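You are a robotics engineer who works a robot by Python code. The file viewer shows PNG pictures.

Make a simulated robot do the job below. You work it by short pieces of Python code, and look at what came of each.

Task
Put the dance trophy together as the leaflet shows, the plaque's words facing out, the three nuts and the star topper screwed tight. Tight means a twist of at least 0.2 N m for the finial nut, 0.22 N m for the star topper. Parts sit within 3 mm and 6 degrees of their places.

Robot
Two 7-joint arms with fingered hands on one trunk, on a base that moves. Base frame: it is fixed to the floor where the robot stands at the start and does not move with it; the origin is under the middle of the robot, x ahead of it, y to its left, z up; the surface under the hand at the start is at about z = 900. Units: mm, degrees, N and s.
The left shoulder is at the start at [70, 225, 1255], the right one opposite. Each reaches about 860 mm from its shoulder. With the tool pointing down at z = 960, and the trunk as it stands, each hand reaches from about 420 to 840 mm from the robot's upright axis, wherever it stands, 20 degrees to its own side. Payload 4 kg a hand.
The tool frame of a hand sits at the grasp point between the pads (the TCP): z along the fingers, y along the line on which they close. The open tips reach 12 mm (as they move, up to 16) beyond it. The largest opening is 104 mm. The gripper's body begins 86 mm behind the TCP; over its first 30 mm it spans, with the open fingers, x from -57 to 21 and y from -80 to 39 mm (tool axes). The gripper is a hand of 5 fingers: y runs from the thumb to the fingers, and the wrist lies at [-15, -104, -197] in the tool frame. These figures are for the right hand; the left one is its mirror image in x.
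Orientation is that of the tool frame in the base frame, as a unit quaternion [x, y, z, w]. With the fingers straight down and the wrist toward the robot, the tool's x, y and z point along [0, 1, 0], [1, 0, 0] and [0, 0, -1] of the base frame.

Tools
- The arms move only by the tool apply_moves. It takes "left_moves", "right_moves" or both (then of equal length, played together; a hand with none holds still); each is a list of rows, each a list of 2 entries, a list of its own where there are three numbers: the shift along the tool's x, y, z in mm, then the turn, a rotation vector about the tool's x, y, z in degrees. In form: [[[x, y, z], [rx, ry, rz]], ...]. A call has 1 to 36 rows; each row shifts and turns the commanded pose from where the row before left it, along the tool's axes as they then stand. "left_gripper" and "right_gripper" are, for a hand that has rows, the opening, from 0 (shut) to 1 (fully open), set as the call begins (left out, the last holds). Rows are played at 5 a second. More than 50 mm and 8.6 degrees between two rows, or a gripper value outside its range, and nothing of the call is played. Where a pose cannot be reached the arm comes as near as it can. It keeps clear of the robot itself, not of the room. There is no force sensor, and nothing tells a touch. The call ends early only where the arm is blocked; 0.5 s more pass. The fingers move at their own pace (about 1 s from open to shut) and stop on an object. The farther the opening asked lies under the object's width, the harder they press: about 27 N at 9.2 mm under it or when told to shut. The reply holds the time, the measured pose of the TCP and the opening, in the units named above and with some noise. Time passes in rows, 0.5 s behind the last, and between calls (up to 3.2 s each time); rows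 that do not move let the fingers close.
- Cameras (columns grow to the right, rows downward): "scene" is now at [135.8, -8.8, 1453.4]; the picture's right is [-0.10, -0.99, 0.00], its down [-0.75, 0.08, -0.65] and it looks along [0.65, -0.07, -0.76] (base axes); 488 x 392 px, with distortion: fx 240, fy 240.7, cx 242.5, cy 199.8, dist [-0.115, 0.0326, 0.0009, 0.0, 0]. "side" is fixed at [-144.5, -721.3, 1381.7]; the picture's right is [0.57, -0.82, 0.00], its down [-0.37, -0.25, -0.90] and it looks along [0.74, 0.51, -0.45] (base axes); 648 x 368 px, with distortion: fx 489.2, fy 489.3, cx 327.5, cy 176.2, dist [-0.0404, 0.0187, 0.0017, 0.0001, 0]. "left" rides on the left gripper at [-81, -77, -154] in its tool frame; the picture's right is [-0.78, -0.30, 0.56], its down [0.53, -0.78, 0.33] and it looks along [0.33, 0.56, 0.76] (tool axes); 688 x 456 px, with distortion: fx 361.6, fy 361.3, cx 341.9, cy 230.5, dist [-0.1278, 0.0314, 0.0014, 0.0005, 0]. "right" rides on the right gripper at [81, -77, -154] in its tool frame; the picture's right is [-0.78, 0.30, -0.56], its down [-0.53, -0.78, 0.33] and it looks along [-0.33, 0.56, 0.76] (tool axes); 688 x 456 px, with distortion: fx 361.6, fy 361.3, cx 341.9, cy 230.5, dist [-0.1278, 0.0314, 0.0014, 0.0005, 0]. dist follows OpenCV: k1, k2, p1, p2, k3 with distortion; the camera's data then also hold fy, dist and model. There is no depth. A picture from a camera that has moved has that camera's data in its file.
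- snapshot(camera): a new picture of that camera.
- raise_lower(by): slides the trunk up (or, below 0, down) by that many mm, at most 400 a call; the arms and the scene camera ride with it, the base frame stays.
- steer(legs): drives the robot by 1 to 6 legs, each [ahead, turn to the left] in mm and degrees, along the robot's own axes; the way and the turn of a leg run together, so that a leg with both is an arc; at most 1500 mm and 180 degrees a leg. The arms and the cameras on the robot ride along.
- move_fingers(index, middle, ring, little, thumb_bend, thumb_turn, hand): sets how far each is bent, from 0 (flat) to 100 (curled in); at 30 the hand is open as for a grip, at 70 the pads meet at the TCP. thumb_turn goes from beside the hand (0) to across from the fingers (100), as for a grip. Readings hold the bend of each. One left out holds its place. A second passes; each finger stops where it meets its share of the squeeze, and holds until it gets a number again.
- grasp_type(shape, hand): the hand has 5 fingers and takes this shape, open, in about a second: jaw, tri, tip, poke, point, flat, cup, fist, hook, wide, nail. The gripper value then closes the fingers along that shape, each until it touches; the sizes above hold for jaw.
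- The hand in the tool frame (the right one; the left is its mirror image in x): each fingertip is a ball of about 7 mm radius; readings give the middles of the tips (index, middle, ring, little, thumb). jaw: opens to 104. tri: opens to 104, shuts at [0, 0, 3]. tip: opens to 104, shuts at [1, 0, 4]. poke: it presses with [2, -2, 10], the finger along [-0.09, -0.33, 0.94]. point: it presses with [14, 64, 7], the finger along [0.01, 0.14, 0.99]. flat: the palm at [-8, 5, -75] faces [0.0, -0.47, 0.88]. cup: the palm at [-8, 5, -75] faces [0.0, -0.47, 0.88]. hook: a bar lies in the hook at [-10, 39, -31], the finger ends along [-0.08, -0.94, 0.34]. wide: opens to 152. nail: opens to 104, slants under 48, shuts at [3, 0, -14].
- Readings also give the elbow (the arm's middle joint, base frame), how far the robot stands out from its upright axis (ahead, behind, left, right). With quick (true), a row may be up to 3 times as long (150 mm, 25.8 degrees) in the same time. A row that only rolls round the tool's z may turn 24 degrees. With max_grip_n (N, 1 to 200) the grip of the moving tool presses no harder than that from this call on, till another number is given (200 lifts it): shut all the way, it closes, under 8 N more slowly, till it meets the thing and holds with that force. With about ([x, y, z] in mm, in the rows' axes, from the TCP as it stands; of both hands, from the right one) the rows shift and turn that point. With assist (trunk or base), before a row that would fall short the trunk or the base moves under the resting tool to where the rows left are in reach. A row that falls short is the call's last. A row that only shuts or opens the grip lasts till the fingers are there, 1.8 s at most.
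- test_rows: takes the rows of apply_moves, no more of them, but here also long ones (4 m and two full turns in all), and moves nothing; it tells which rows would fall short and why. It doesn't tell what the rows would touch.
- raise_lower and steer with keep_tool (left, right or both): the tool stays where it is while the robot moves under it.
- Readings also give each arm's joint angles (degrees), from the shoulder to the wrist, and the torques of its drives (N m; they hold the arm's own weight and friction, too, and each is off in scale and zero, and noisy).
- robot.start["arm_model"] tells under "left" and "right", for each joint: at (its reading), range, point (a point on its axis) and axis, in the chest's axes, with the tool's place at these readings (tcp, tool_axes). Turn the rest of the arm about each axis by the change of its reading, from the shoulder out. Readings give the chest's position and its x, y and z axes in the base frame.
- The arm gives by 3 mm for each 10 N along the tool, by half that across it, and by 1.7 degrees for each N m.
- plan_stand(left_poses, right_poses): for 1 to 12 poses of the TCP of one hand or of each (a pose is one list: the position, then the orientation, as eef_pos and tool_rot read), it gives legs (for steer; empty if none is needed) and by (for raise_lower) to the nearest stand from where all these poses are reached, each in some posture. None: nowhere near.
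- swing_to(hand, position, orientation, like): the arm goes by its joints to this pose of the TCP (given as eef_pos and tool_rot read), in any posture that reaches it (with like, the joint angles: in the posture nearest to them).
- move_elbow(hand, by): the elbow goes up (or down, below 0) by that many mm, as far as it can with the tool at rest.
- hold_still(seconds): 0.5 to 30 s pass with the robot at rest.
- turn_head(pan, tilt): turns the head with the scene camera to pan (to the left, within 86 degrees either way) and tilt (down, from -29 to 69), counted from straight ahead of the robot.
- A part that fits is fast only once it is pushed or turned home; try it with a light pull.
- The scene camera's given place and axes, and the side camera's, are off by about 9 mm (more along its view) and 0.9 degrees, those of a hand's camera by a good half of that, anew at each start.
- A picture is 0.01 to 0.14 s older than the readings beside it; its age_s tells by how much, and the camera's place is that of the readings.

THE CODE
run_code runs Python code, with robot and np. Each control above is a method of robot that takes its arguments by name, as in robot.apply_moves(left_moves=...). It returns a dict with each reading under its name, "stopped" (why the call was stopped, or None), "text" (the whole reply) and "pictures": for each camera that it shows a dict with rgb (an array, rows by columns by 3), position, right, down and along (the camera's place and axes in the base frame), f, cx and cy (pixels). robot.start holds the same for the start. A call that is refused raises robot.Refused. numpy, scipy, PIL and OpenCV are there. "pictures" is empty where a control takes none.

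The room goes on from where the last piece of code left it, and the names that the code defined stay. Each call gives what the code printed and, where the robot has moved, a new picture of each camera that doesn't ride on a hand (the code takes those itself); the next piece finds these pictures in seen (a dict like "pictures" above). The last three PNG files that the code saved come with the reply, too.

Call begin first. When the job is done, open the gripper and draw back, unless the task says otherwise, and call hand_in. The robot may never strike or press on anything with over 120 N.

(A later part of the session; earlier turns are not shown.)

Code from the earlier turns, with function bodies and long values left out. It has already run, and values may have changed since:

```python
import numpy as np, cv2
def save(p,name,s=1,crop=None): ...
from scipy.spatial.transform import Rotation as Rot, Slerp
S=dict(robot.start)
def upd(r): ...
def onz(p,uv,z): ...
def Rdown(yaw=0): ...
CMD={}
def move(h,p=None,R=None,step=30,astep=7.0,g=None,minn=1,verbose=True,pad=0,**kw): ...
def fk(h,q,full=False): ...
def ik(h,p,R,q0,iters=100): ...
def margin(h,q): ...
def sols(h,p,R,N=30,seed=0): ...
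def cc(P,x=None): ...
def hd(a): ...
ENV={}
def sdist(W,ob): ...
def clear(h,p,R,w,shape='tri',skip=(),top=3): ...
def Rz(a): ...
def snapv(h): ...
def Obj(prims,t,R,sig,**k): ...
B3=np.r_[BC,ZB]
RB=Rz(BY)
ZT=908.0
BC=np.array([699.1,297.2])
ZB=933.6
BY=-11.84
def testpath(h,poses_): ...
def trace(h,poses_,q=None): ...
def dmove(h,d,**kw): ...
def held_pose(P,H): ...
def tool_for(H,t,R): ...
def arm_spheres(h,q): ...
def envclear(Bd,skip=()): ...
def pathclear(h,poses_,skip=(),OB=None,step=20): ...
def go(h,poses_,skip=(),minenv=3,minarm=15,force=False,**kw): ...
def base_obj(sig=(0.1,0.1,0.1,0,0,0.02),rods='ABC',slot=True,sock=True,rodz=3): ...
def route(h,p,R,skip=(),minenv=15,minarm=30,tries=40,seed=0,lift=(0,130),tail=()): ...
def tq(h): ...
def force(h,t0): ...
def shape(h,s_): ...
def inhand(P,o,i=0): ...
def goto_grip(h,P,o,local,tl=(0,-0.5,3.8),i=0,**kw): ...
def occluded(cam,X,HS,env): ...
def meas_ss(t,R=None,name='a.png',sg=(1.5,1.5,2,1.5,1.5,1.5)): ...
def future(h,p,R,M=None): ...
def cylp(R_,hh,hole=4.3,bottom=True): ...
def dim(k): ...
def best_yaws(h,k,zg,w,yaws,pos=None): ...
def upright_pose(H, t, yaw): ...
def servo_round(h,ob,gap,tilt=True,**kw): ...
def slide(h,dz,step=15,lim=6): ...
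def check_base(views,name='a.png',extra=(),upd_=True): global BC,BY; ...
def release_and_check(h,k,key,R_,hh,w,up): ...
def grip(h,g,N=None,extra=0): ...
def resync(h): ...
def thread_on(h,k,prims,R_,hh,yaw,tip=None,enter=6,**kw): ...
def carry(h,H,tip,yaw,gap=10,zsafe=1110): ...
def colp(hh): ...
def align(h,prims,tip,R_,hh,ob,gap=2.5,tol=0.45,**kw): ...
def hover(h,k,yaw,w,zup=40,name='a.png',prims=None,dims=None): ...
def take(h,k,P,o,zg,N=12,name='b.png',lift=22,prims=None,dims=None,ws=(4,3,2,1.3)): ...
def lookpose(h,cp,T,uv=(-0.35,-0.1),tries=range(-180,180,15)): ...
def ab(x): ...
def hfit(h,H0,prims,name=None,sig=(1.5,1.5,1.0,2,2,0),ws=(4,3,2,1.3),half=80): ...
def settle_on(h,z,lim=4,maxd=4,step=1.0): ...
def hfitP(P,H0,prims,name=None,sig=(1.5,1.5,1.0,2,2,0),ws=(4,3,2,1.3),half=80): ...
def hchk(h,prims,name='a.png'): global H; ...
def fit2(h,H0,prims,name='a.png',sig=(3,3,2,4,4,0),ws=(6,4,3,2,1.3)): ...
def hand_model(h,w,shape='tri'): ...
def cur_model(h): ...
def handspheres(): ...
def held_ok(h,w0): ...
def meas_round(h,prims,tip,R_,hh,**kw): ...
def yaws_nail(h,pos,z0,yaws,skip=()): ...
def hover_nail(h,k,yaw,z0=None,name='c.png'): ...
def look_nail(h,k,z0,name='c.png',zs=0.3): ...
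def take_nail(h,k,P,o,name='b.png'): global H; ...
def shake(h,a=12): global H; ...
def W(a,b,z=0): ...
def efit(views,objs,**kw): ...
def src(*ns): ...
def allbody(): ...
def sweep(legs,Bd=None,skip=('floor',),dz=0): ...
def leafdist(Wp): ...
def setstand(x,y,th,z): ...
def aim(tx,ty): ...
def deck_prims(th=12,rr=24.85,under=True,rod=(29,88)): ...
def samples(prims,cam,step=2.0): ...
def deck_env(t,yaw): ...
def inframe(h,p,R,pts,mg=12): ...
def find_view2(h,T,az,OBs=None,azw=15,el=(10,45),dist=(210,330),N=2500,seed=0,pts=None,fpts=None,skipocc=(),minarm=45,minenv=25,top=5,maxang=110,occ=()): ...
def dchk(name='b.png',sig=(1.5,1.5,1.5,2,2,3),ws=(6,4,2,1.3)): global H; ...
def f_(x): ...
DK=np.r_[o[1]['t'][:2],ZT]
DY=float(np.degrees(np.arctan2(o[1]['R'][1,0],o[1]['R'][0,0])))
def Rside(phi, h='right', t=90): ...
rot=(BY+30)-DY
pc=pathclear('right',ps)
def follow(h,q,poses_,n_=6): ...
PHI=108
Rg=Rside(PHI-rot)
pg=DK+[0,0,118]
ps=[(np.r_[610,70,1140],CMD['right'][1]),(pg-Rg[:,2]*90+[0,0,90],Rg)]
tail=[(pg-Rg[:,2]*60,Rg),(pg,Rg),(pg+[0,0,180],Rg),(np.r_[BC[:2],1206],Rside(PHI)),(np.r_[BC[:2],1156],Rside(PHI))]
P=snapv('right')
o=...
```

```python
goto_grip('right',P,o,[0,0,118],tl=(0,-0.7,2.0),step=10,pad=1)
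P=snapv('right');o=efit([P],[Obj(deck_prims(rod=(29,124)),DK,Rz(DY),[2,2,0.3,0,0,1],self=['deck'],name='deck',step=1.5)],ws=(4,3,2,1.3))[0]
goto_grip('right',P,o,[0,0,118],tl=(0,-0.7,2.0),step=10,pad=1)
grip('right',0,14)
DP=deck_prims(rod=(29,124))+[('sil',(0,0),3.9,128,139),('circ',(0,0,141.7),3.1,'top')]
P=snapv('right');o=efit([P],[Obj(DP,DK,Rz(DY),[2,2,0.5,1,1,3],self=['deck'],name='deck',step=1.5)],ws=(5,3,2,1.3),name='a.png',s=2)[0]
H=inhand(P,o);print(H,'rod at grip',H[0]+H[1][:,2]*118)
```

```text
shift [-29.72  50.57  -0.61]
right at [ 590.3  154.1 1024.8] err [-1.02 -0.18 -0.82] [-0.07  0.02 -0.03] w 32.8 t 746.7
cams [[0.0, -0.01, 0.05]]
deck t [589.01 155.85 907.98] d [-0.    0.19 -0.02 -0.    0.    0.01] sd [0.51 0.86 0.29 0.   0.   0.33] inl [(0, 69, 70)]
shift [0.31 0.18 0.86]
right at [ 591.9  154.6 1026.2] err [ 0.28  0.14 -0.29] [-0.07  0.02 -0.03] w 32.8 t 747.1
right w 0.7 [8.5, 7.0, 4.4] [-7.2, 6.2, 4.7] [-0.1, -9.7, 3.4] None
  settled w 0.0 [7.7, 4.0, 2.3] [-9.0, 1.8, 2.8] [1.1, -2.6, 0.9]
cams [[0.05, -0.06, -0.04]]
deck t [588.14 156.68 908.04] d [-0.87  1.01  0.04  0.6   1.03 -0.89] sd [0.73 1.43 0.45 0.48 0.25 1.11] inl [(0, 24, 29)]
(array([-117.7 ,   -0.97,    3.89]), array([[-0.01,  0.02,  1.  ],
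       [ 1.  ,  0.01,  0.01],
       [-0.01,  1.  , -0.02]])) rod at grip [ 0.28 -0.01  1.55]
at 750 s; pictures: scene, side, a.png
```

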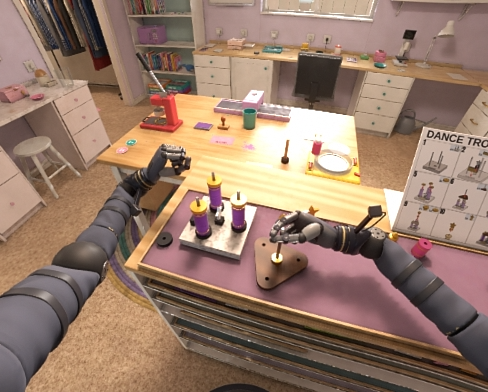

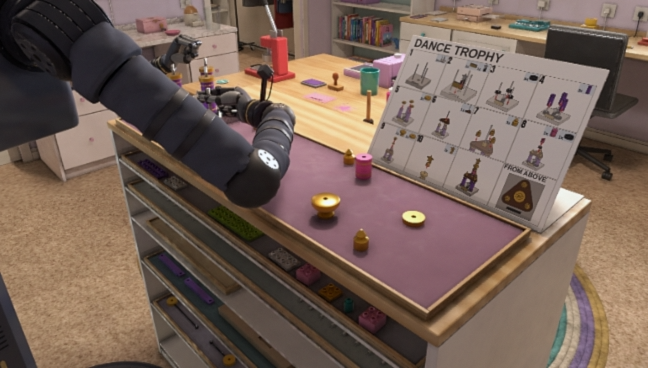

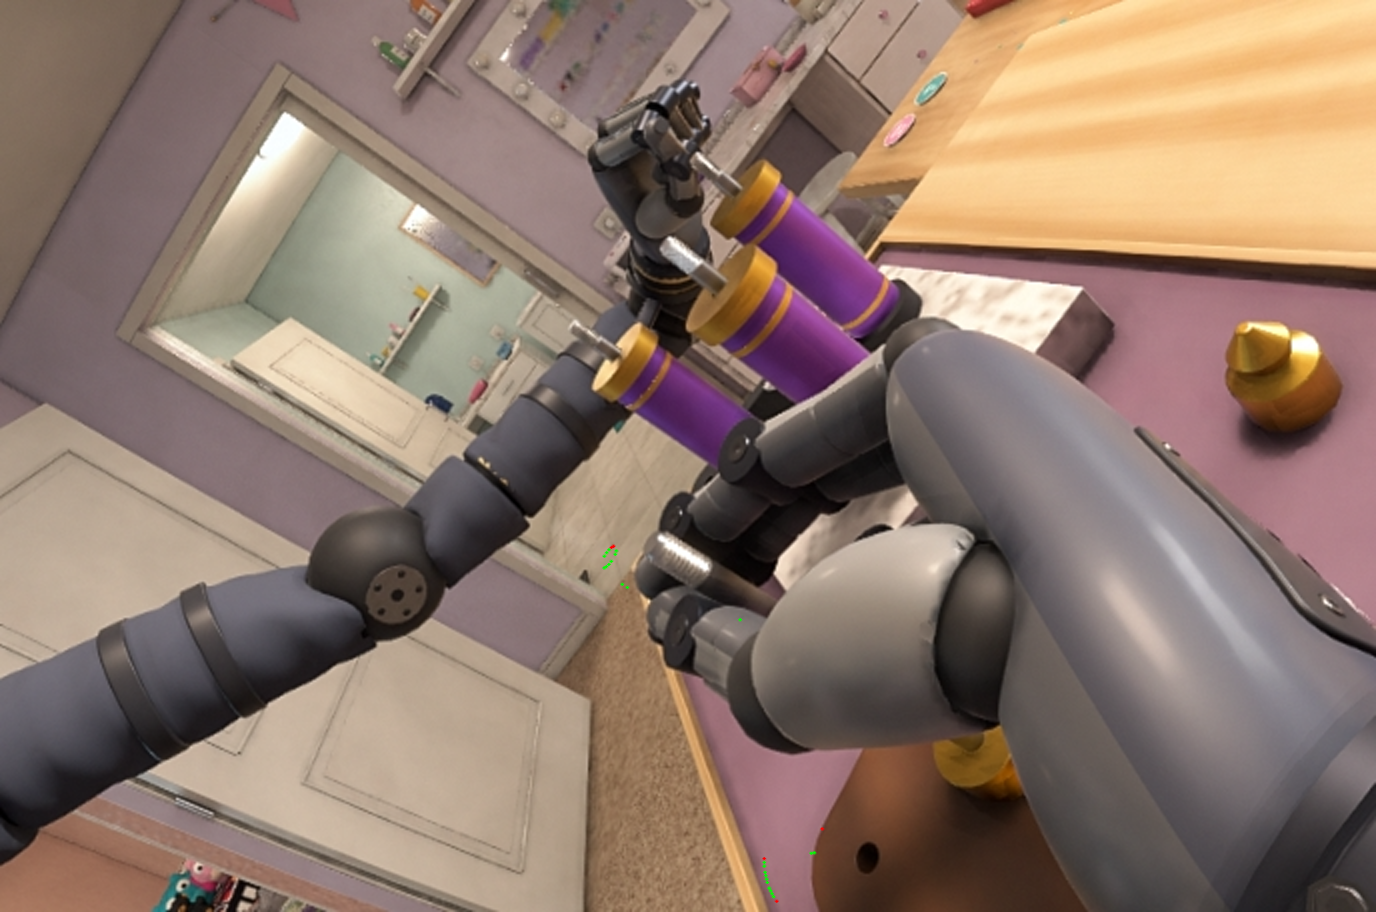

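```python
grip('right',0.45);dmove('right',-Rg[:,2]*75,step=10,pad=1)
P=snapv('right');save(P,'a.png',2);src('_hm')
```

```text
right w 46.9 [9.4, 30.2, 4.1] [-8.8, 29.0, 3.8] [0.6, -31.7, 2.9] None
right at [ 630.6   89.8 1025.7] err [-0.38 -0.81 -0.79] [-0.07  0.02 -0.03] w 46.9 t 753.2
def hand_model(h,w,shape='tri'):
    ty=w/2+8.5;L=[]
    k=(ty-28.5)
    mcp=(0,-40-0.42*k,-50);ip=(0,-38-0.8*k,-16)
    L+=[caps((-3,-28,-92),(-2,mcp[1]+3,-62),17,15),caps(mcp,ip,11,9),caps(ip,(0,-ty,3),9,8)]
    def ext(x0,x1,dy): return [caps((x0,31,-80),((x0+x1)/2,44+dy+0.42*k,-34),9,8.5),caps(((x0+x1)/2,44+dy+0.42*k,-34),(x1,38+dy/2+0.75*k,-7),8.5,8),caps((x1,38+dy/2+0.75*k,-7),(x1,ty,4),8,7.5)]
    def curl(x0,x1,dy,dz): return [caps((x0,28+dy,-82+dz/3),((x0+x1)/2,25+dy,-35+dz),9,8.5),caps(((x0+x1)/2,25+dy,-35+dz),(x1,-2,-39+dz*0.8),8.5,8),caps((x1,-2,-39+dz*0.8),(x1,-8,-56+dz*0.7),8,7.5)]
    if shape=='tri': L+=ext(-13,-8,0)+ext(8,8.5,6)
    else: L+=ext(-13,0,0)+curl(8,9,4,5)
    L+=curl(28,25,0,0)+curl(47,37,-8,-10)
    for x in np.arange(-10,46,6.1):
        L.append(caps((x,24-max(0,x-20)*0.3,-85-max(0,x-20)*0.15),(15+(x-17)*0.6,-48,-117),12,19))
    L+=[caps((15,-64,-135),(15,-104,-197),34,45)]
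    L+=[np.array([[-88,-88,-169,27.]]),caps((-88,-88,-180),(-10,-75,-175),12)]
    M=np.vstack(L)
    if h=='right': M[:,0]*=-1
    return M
at 753 s; pictures: scene, side, a.png
```

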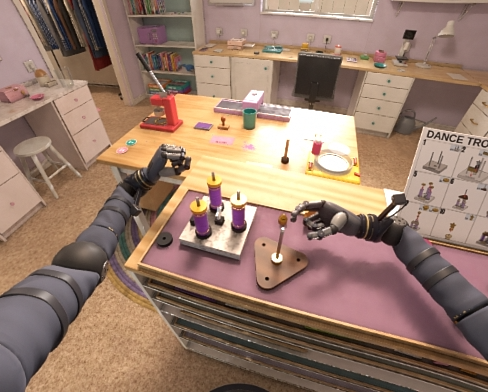

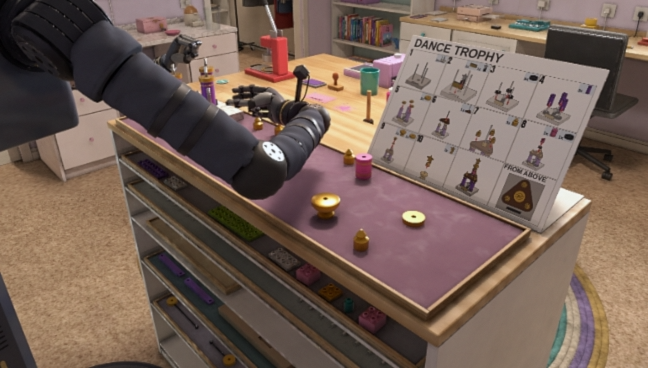

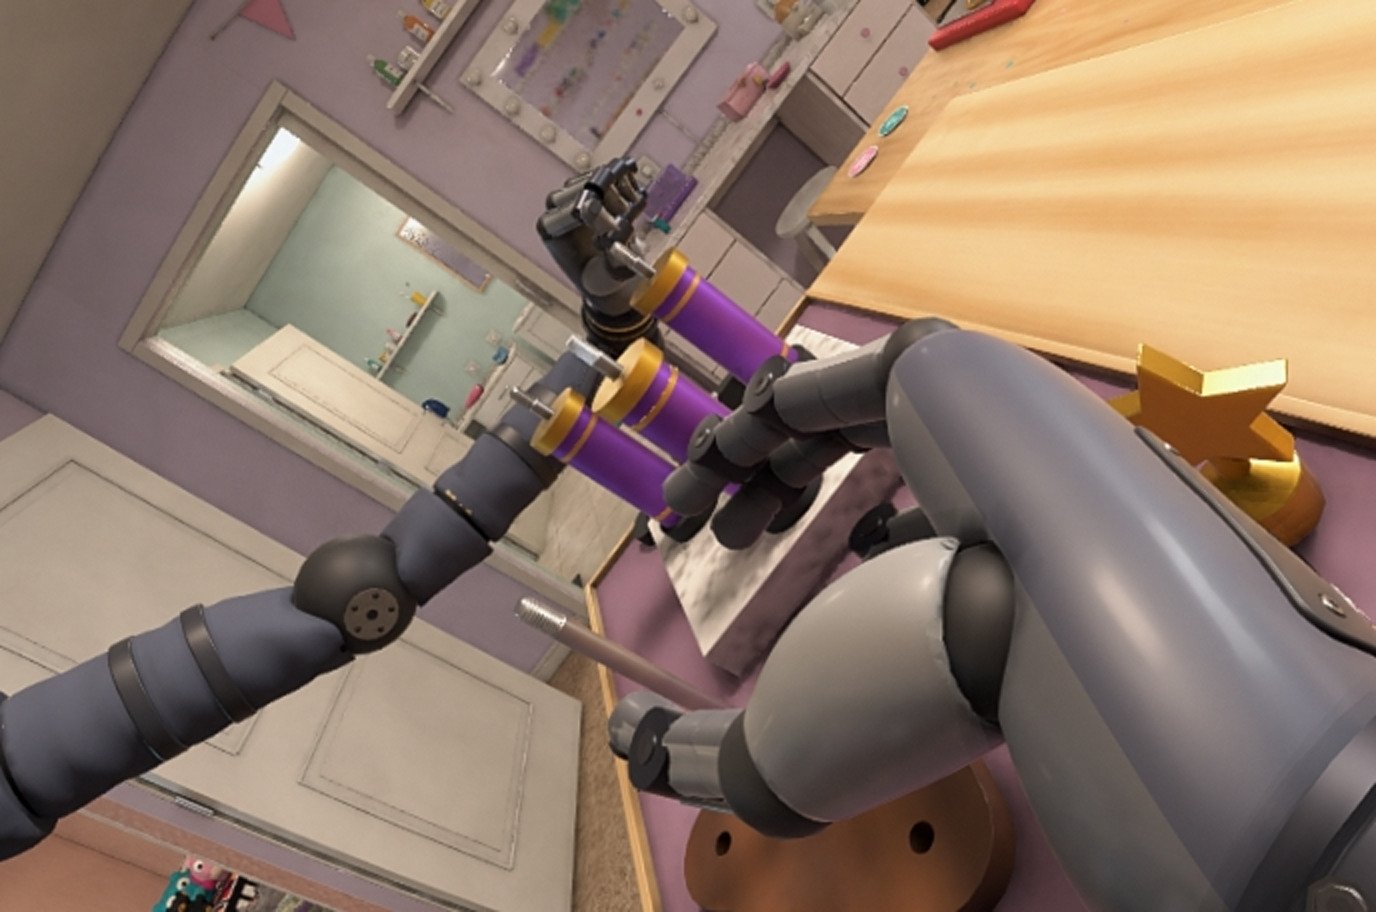

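```python
Q=cc(P);h1=onz(Q,np.array([723,842])/2-.25,ZT+12);h2=onz(Q,np.array([921,836])/2-.25,ZT+12);print(h1,h2,np.linalg.norm(h1-h2))
a_=np.degrees(np.arctan2(*(h2-h1)[1::-1]));c0=(h1+h2)/2+28*hd(a_+90);yw=a_+90;print(c0,yw)
o=efit([P],[Obj(DP,np.r_[c0[:2],ZT],Rz(yw),[2,2,0.3,0,0,2],self=['deck'],name='deck',step=1.5)],ws=(5,3,2,1.3),name='a.png',s=2)[0]
DK=np.r_[o['t'][:2],ZT];DY=float(np.degrees(np.arctan2(o['R'][1,0],o['R'][0,0])));ENV['deck']=deck_env(DK,DY);rot=(BY+30)-DY;print(DK,DY,rot)
def Rlean(yaw,t,h='right'):
    # hand leans away from its free side by t
    R=Rdown(yaw);free=hd(yaw+90) if h=='right' else hd(yaw-90)
    ax=np.cross([0,0,-1.],free);return Rot.from_rotvec(ax*np.radians(t)).as_matrix()@R
print(Rlean(0,25))
for t in (18,21,24,27,30):
    R=Rlean(40-rot,t);p=DK+[0,0,20.5]-R@[1,0,3.8];M=hand_model('right',28,'tip');Wp=M[:,:3]@R.T+p
    far=np.linalg.norm(M[:,:3],axis=1)>40;cur=(M[:,0]<-5)&(M[:,2]>-70)&(np.abs(M[:,1])<35)&far
    print(t,'rod',round((sdist(Wp[far],ENV['deck'][0])-M[far,3]).min(),1),'deck top',round((Wp[cur,2]-M[cur,3]).min()-ZT-12,1),clear('right',p,R,40,'tip',skip=('deck',)))
```

```text
[548.3  162.83 920.  ] [605.81  84.63 920.  ] 97.069818167698
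[599.62 140.32 920.  ] 36.33199269716721
cams [[0.03, 0.02, -0.0]]
deck t [599.21 139.94 908.  ] d [-0.41 -0.38  0.    0.   -0.    0.02] sd [0.51 0.51 0.26 0.   0.   0.11] inl [(0, 132, 143)]
[599.21 139.94 908.  ] 36.351685271193446 -18.191685271193446
[[-0.    1.    0.  ]
 [ 0.91 -0.    0.42]
 [ 0.42  0.   -0.91]]
18 rod 6.4 deck top 28.4 [('table', 12.5), ('base', 47.1), ('kB', 63.4)]
21 rod 11.2 deck top 26.4 [('table', 12.5), ('base', 47.3), ('nL', 62.3)]
24 rod 15.7 deck top 24.3 [('table', 12.4), ('base', 47.5), ('nL', 58.8)]
27 rod 17.6 deck top 22.1 [('table', 12.4), ('base', 47.7), ('top', 54.3)]
30 rod 19.4 deck top 19.9 [('table', 12.3), ('base', 47.9), ('top', 49.5)]
at 753 s; pictures: a.png
```

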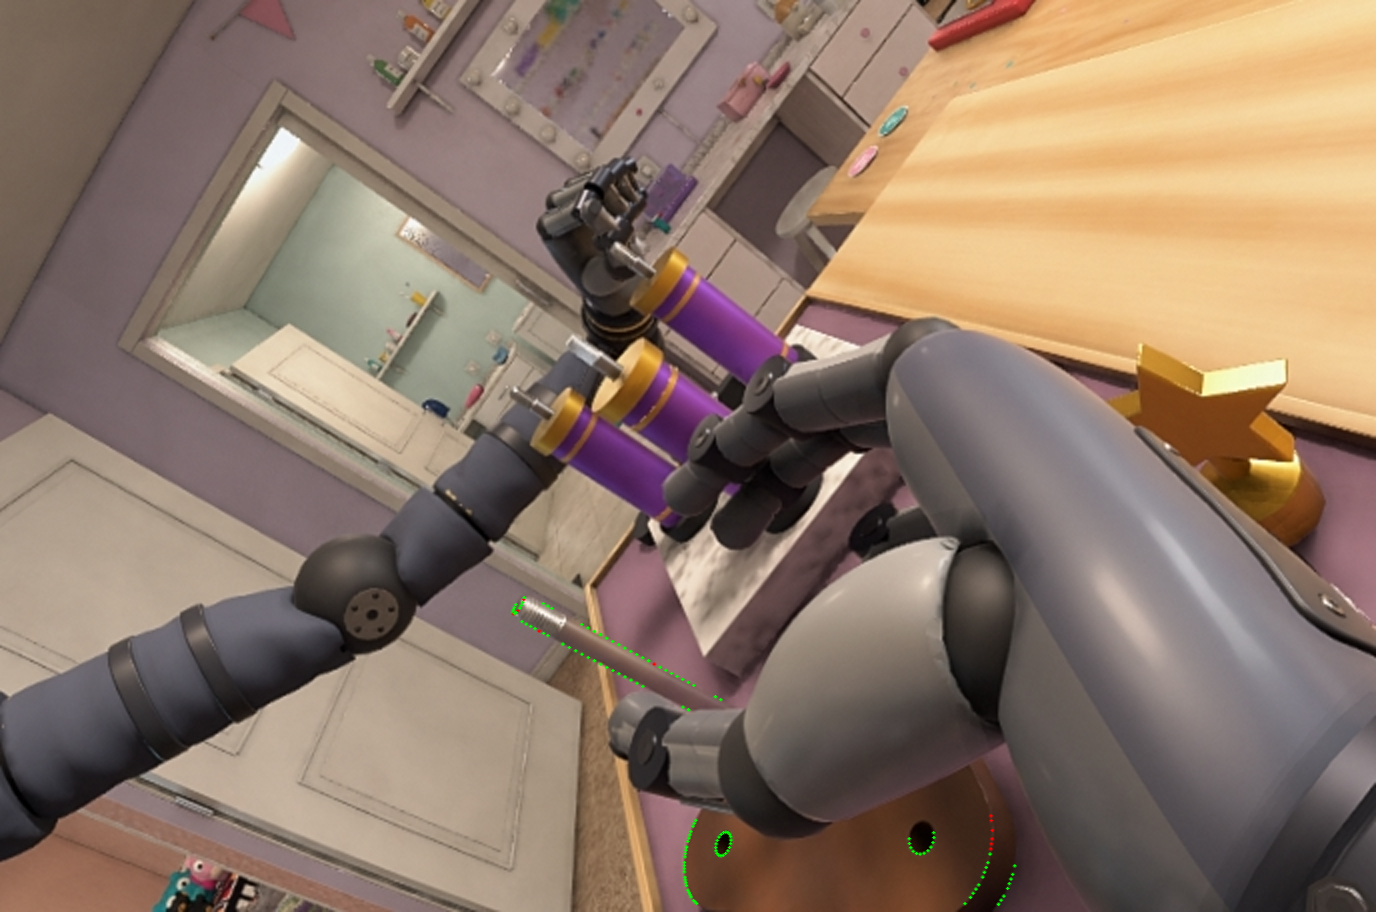

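```python
PSI=38;TL=22
Rg=Rlean(PSI-rot,TL);pg=DK+[0,0,20.5]-Rg@[1,0,3.8];away=hd(PSI-rot-90)
resync('right');dmove('right',[0,0,60],pad=1)
shape('right','tip');grip('right',0.42);resync('right')
pre=pg+away*35+[0,0,45]
rt_=route('right',pre+away*30+[0,0,70],Rg,tail=[(pre,Rg),(pg,Rg),(pg+[0,0,180],Rg),(np.r_[BC[:2],1110],Rlean(PSI,TL)),(np.r_[BC[:2],1064],Rlean(PSI,TL))])
go('right',rt_,pad=1);print(S['right_joint angles'],S['right_elbow']);resync('right')
go('right',[(pre,Rg)],pad=1,step=15);print(S['right_joint angles'],S['right_elbow'])
P=snapv('right');o=efit([P],[Obj(DP,DK,Rz(DY),[2,2,0.3,0,0,1],self=['deck'],name='deck',step=1.5)],ws=(4,3,2,1.3),name='a.png',s=2)[0]
```

```text
right at [ 632.3   88.9 1083.7] err [ 1.24 -1.51 -2.7 ] [-0.07  0.02 -0.02] w 46.9 t 754.1
right w 44.2 [-0.4, 28.5, 3.5] [-8.2, -3.7, -46.8] [-1.2, -30.8, 3.2] None
path (55.0, 'deck') 249 right at [ 654.5  101.8 1047.9] err [-0.67 -0.66  1.25] [-0.16 -0.15  0.31] w 44.5 t 759.4
[63.6, 42.1, -57.1, 95.5, 96.8, -71.4, -4.3] [444.5, -234.5, 1150.0]
path (34.8, 'deck') 248 right at [628.9 120.5 976.6] err [-1.35  1.34 -0.05] [ 0.15  0.01 -0.2 ] w 44.5 t 761.0
[55.9, 42.8, -61.1, 99.4, 91.0, -62.7, -3.9] [429.3, -236.6, 1121.9]
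cams [[-0.05, 0.0, -0.45]]
deck t [600.01 139.91 908.16] d [ 0.8  -0.03  0.16 -0.    0.   -0.15] sd [0.49 0.5  0.26 0.   0.   0.06] inl [(0, 381, 421)]
at 761 s; pictures: scene, side, a.png
```

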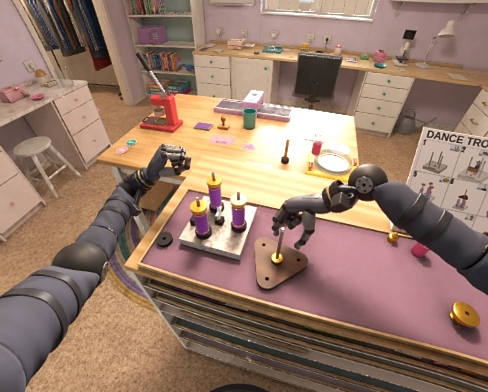

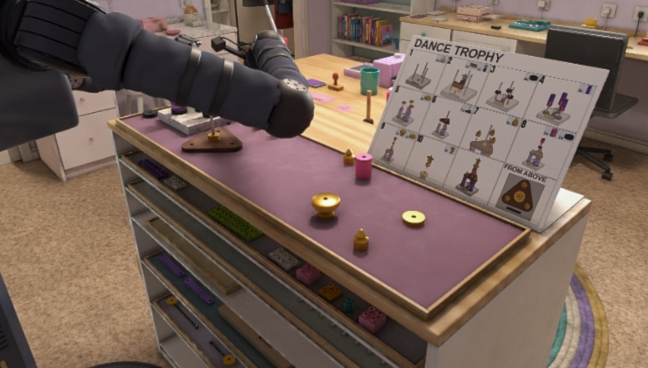

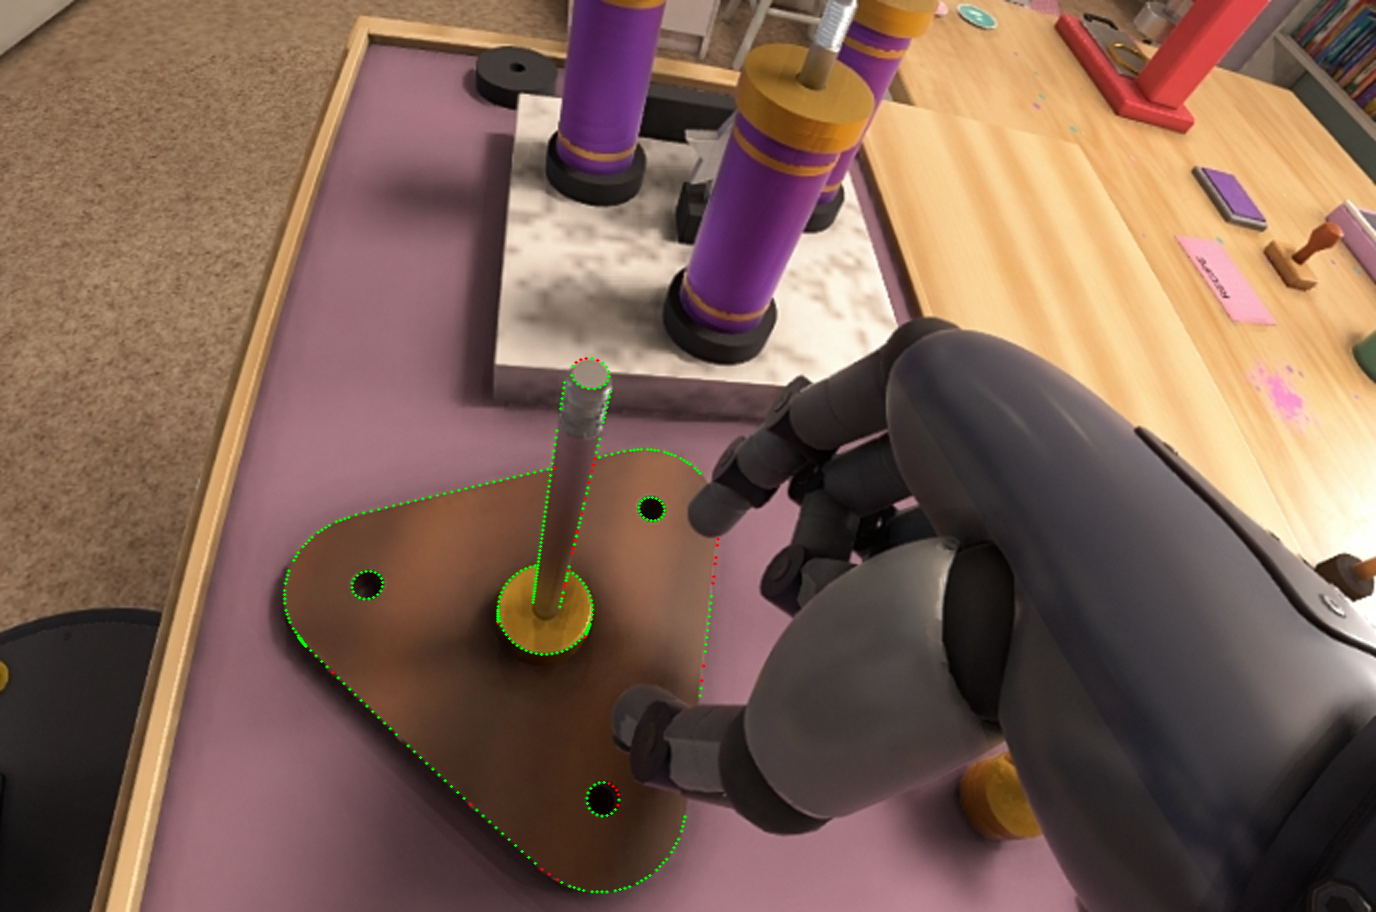

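```python
h='right'
goto_grip(h,P,o,[0,0,36],tl=(0,-0.8,3.6),step=10,pad=1)
grip(h,0.34)
def dfit(name=None,sig=(2,2,0.3,0,0,1)):
    P=snapv('right');o=efit([P],[Obj(DP,DK,Rz(DY),sig,self=['deck'],name='deck',step=1.5)],ws=(4,3,2,1.3),name=name,s=2,verbose=False)[0]
    ft=np.array(S['right_fingertips']);print('deck',o['t'],'tips rel',[np.round(P['TP']+o['cams'][0]+P['TR']@ft[i]-o['t'],1) for i in (0,4)],'hub in tool',P['TR'].T@(o['t']+[0,0,20.7]-P['TP']-o['cams'][0]));return P,o
P,o=dfit();ft=np.array(S['right_fingertips']);mid=(ft[0]+ft[4])/2;print(mid)
t0=tq(h);goto_grip(h,P,o,[0,0,22],tl=(mid[0]+0.3,mid[1],mid[2]),step=5,pad=1);P,o=dfit();print(force(h,t0))
goto_grip(h,P,o,[0,0,20.7],tl=(mid[0]+0.3,mid[1],mid[2]),step=5,pad=1);P,o=dfit('a.png');print(force(h,t0))
```

```text
shift [-28.03  19.4  -28.62]
right at [600.7 140.1 946.1] err [-1.52  1.54 -1.93] [ 0.15  0.01 -0.2 ] w 44.5 t 762.5
right w 33.5 [0.3, 23.8, 4.3] [-8.7, -4.2, -47.0] [-0.3, -23.8, 3.8] None
deck [599.66 139.85 907.88] tips rel [array([13.5, 20.7, 35.3]), array([-12.5, -19.2,  35.5])] hub in tool [-5.48 -0.87 17.69]
[0.   0.   4.05]
shift [ -0.24  -0.89 -13.51]
right at [600.8 138.3 933.3] err [-1.18  0.63 -1.22] [ 0.04  0.04 -0.18] w 35.4 t 764.5
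deck [598.73 140.33 908.17] tips rel [array([14.1, 21.3, 21.3]), array([-13.5, -21.3,  22. ])] hub in tool [-0.31 -0.06  4.87]
[ 0.24  0.54 -0.71]
shift [ 0.18 -0.2  -0.99]
right at [600.9 138.2 933.2] err [-1.26  0.73 -0.34] [-0.1  -0.03 -0.17] w 35.4 t 765.0
deck [598.73 140.31 908.17] tips rel [array([14.2, 21.2, 21.2]), array([-13.4, -21.4,  21.9])] hub in tool [-0.17 -0.03  4.83]
[-0.01  0.66 -0.82]
at 765 s; pictures: scene, side, a.png
```

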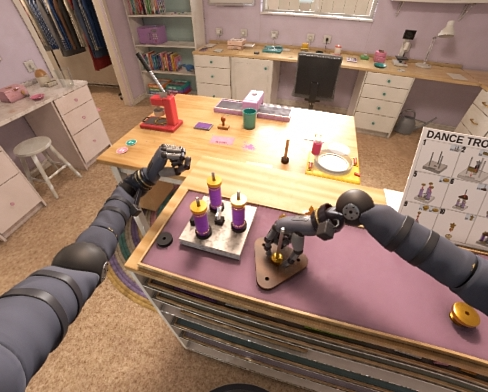

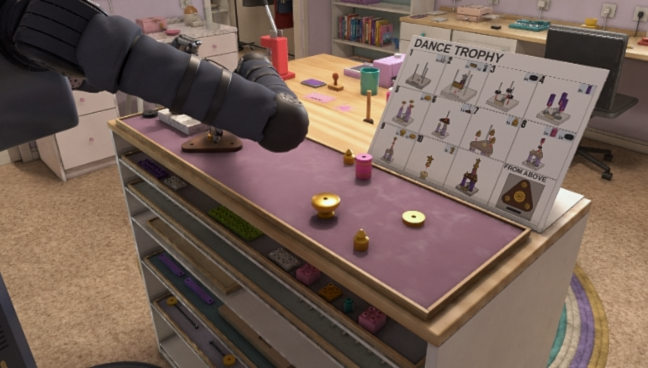

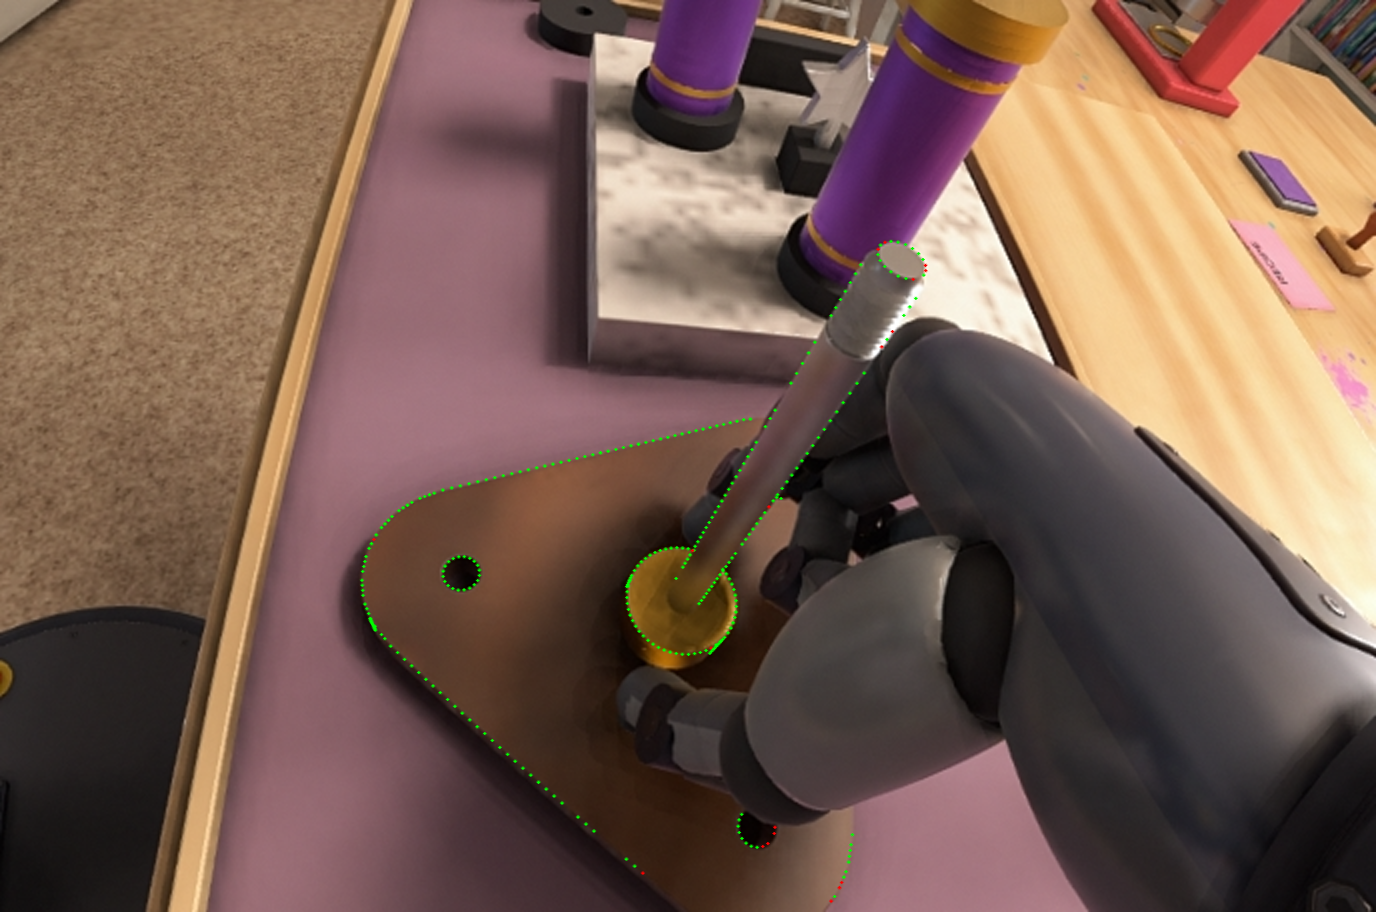

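```python
grip(h,0,9);P,o=dfit(sig=(2,2,0.5,1,1,2));H=inhand(P,o)
def dchk(name=None,sig=(1.5,1.5,1.5,2,2,3),ws=(6,4,2,1.3)):
    global H
    P=snapv('right');t,R=held_pose(P,H)
    o=efit([P],[Obj(DP,t,R,sig,name='deck',step=1.5)],ws=ws,name=name,s=2,verbose=False,camsig=(0.01,0.001))[0]
    H=inhand(P,o);print('t',P['t'],'deck',o['t'],'tilt',np.degrees(o['R'][:2,2]),'yaw',round(np.degrees(np.arctan2(o['R'][1,0],o['R'][0,0])),2),'hub in tool',H[0]+H[1][:,2]*20.7,'w',S['right_gripper_width'],S['right_fingertips'][0],S['right_fingertips'][4]);return o
ENV.pop('deck');t0=tq(h);dmove(h,[0,0,9],step=3,pad=1);print(force(h,t0));o=dchk()
upd(robot.hold_still(seconds=4));o=dchk('a.png')
```

```text
right w 24.0 [0.1, 16.0, 4.3] [-8.7, -4.2, -51.9] [0.7, -19.2, 3.2] None
  settled w 23.5 [0.1, 16.0, 4.3] [-9.0, -2.8, -57.5] [0.7, -19.2, 3.2]
deck [599.66 139.03 908.13] tips rel [array([10., 14., 21.]), array([ -9.8, -15.1,  22.2])] hub in tool [ 0.41 -1.18  4.7 ]
right at [600.9 137.1 941.6] err [-1.26 -0.37 -0.94] [ 0.01 -0.06 -0.19] w 23.4 t 768.1
[-0.41 -1.77  2.85]
t 768.1 deck [599.61 136.71 916.71] tilt [0.19 0.4 ] yaw 36.26 hub in tool [ 0.25 -1.13  4.96] w 23.4 [0.1, 16.0, 4.3] [0.7, -19.2, 3.2]
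t 772.1 deck [599.12 137.82 916.58] tilt [0.19 0.84] yaw 35.51 hub in tool [ 0.44 -0.81  5.09] w 23.1 [-0.1, 18.4, 4.1] [1.3, -19.6, 3.3]
at 772 s; pictures: scene, side, a.png
```

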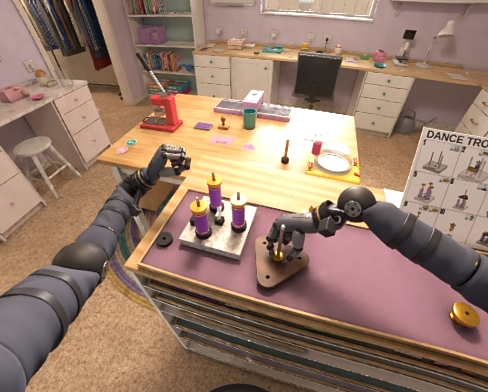

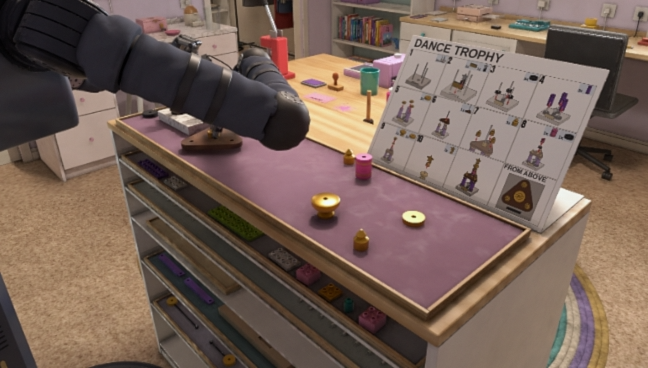

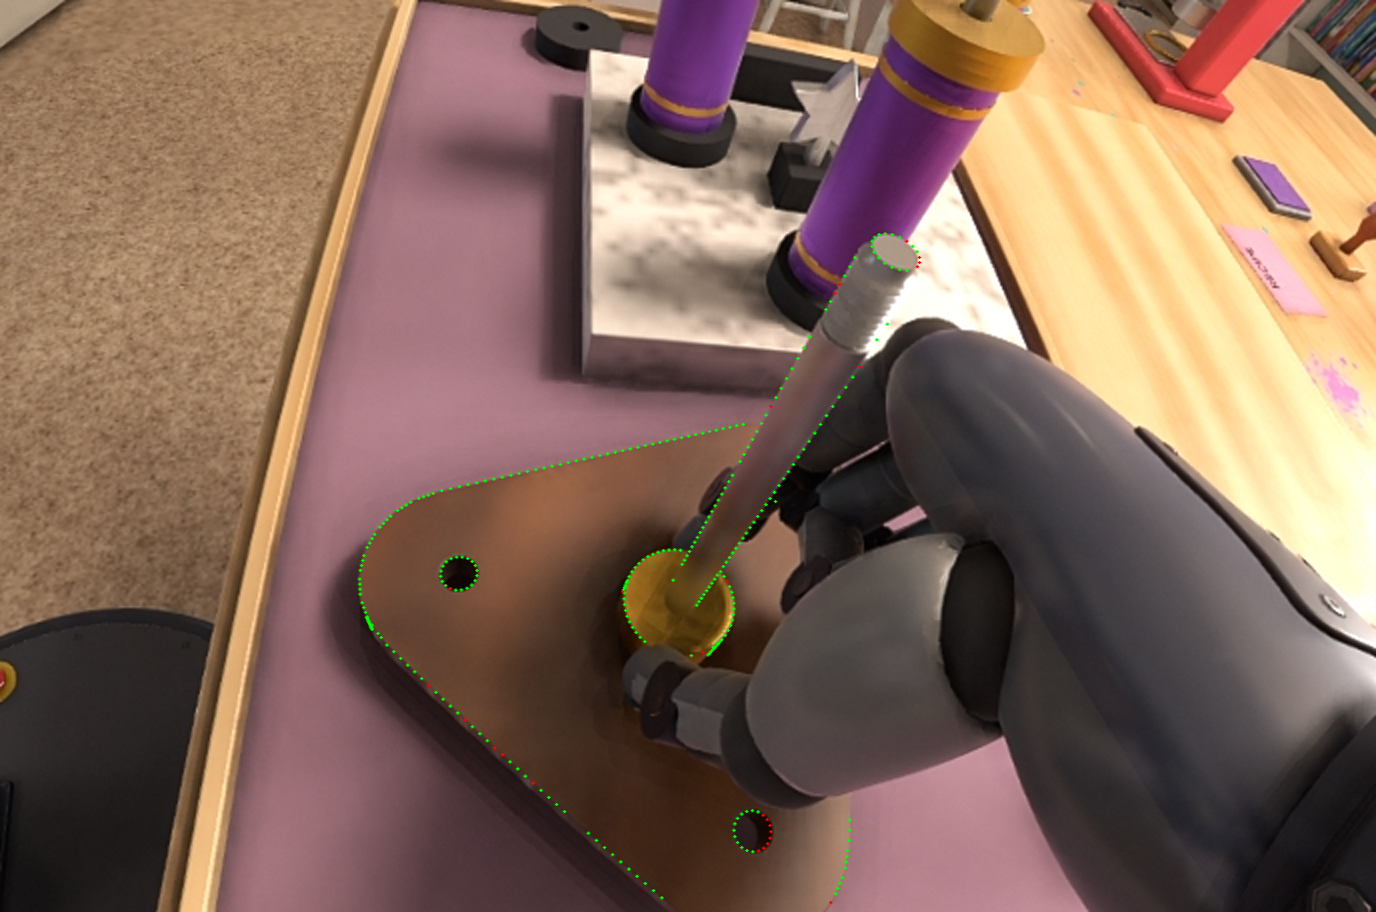

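```python
for d in ([-10,0,0],[10,0,0],[0,-10,0],[0,10,0],[0,0,12],[0,0,-12]): dmove(h,d,step=10,verbose=False)
o=dchk()
upd(robot.hold_still(seconds=10));o=dchk()
upd(robot.hold_still(seconds=10));o=dchk('a.png')
```

```text
t 776.6 deck [598.85 138.82 916.84] tilt [0.16 0.92] yaw 35.43 hub in tool [ 0.47 -0.8   5.07] w 23.0 [-0.1, 18.4, 4.1] [1.3, -19.6, 3.3]
t 786.6 deck [599.13 138.79 916.84] tilt [0.87 2.1 ] yaw 34.61 hub in tool [ 0.24 -0.14  5.08] w 22.8 [-0.1, 18.4, 4.1] [1.0, -18.8, 1.5]
t 796.6 deck [599.26 138.84 916.68] tilt [0.63 1.94] yaw 35.54 hub in tool [ 0.14 -0.13  5.22] w 22.7 [-0.1, 18.4, 4.1] [1.0, -18.8, 1.5]
at 797 s; pictures: scene, side, a.png
```

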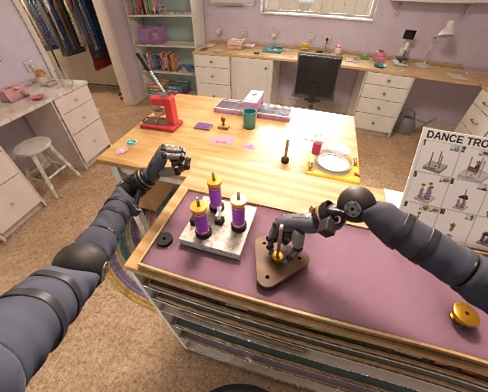

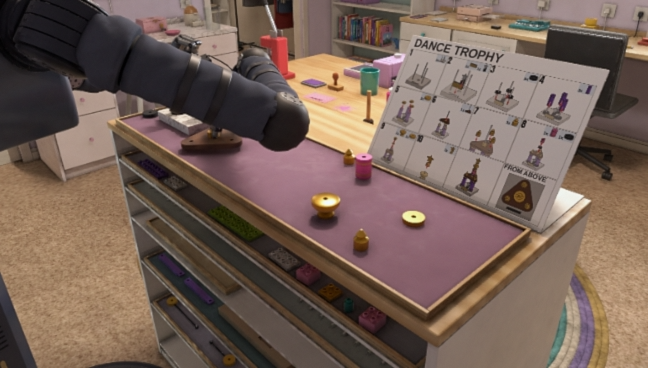

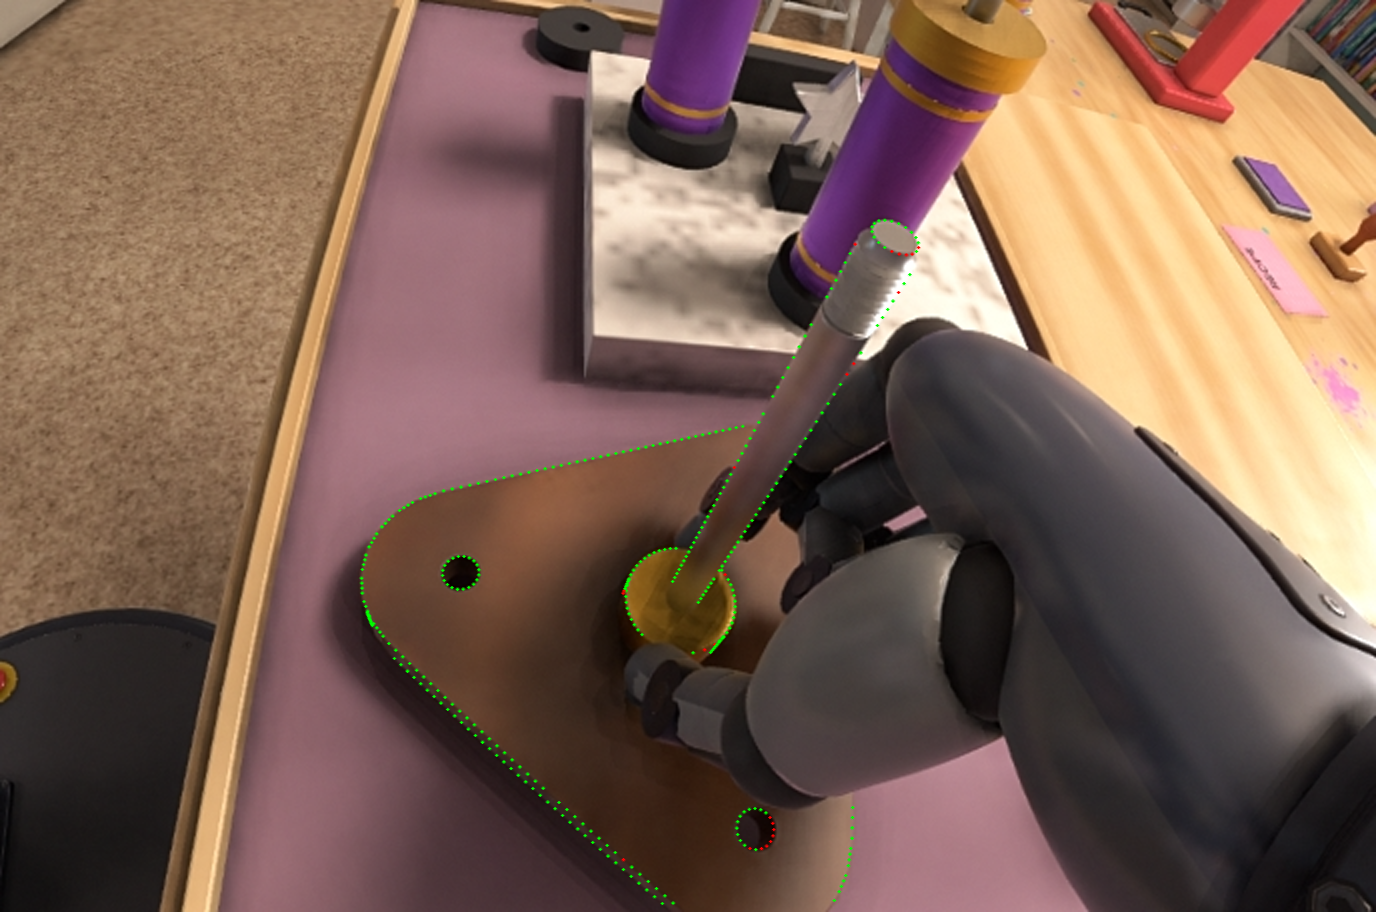

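```python
resync(h);o=dchk()
RDK=Rz(BY+30)
pT,RT=tool_for(H,np.r_[BC[:2],1068+12],RDK);p0,R0_=CMD[h]
go(h,[(np.r_[p0[:2],pT[2]+15],R0_),(pT+[0,0,15],RT)],step=15,astep=4,pad=1);resync(h);o=dchk()
pT,RT=tool_for(H,np.r_[BC[:2],1068+8],RDK);move(h,pT,RT,step=6,pad=1)
def meas_deck(name='a.png',half=150,s=3,ws=(5,3,2,1.3)):
    global H
    P=snapv('right');Q=snapv('left');t,R=held_pose(P,H);yw=np.degrees(np.arctan2(R[1,0],R[0,0]))
    bo=base_obj(sig=(0.1,0.1,0.1,0,0,0.02),slot=False,sock=False,rods='');bo['occ']=deck_env(t,yw)
    ztop=min(1068-2.6,t[2]-0.5)
    ro=Obj([('sil',56*hd(a)[:2],4,1042-ZB,min(1053.5,ztop)-ZB) for a in (30,-90,150)]+([('sil',56*hd(a)[:2],3.9,1054.5-ZB,ztop-ZB) for a in (30,-90,150)] if ztop>1058 else []),B3,RB,[0.3,0.3,0,0,0,0.1],self=['rodA','rodB','rodC'],name='rods',step=0.7,views=[1])
    DPu=[p_ for p_ in DP if not(p_[0] in('sil','circ') and p_[2]<15 and p_[2]!=4.65)]
    od=Obj(DP,t,R,(2,2,1.5,2,2,2),name='deck',step=1.5)
    o=efit([P,Q],[bo,od,ro],ws=ws,name=name,s=s,crop=(t+[0,0,0],half),camsig=(0.7,0.05),verbose=False)
    ob=o[1];ob['rods']=np.array([o[2]['t']+o[2]['R']@(56*hd(a)) for a in (30,150,-90)]);ob['rods'][:,2]=1068
    ob['holes']=np.array([ob['t']+ob['R']@(56*hd(a)) for a in (0,120,240)]);ob['off']=ob['holes']-ob['rods']
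    ob['ctr']=ob['rods'].mean(0);ob['dyaw']=float(np.degrees(np.arctan2(ob['R'][1,0],ob['R'][0,0]))-np.degrees(np.arctan2(o[2]['R'][1,0],o[2]['R'][0,0]))-30)
    print('off A C B',np.round(ob['off'],2).tolist(),'dyaw',round(ob['dyaw'],2),'tilt',np.degrees(ob['R'][:2,2]),'sd',ob['sd'],'rods',o[2]['d'][[0,1,5]],'cams',np.round(ob['cams'],1).tolist())
    H=inhand(P,ob);ob['views']=(P,Q);return ob
ob=meas_deck()
```

```text
t 796.6 deck [599.26 138.84 916.66] tilt [0.63 1.94] yaw 35.53 hub in tool [ 0.14 -0.12  5.23] w 22.7 [-0.1, 18.4, 4.1] [1.0, -18.8, 1.5]
path (42.9, 'rodB') 84 right at [ 699.8  292.8 1119.4] err [-0.59 -2.71 -1.09] [0.41 0.24 0.05] w 23.3 t 802.7
t 802.7 deck [ 697.85  295.89 1094.14] tilt [ 0.63 -0.12] yaw 17.06 hub in tool [ 0.74 -0.86  5.36] w 23.3 [1.5, 18.4, 3.1] [1.0, -19.8, 2.8]
right at [ 702.4  295.5 1102.5] err [ 1.05 -0.04  1.09] [0.17 0.08 0.01] w 23.2 t 804.1
off A C B [[0.1, 0.19, 9.13], [-0.33, -1.96, 8.47], [1.74, -1.26, 8.56]] dyaw 1.29 tilt [-0.41 -0.09] sd [0.15 0.24 0.16 0.04 0.04 0.05] rods [ 0.37  0.17 -0.11] cams [[-0.6, -0.8, -0.6], [-0.6, -0.1, 0.9]]
at 804 s; pictures: scene, side, a.png
```

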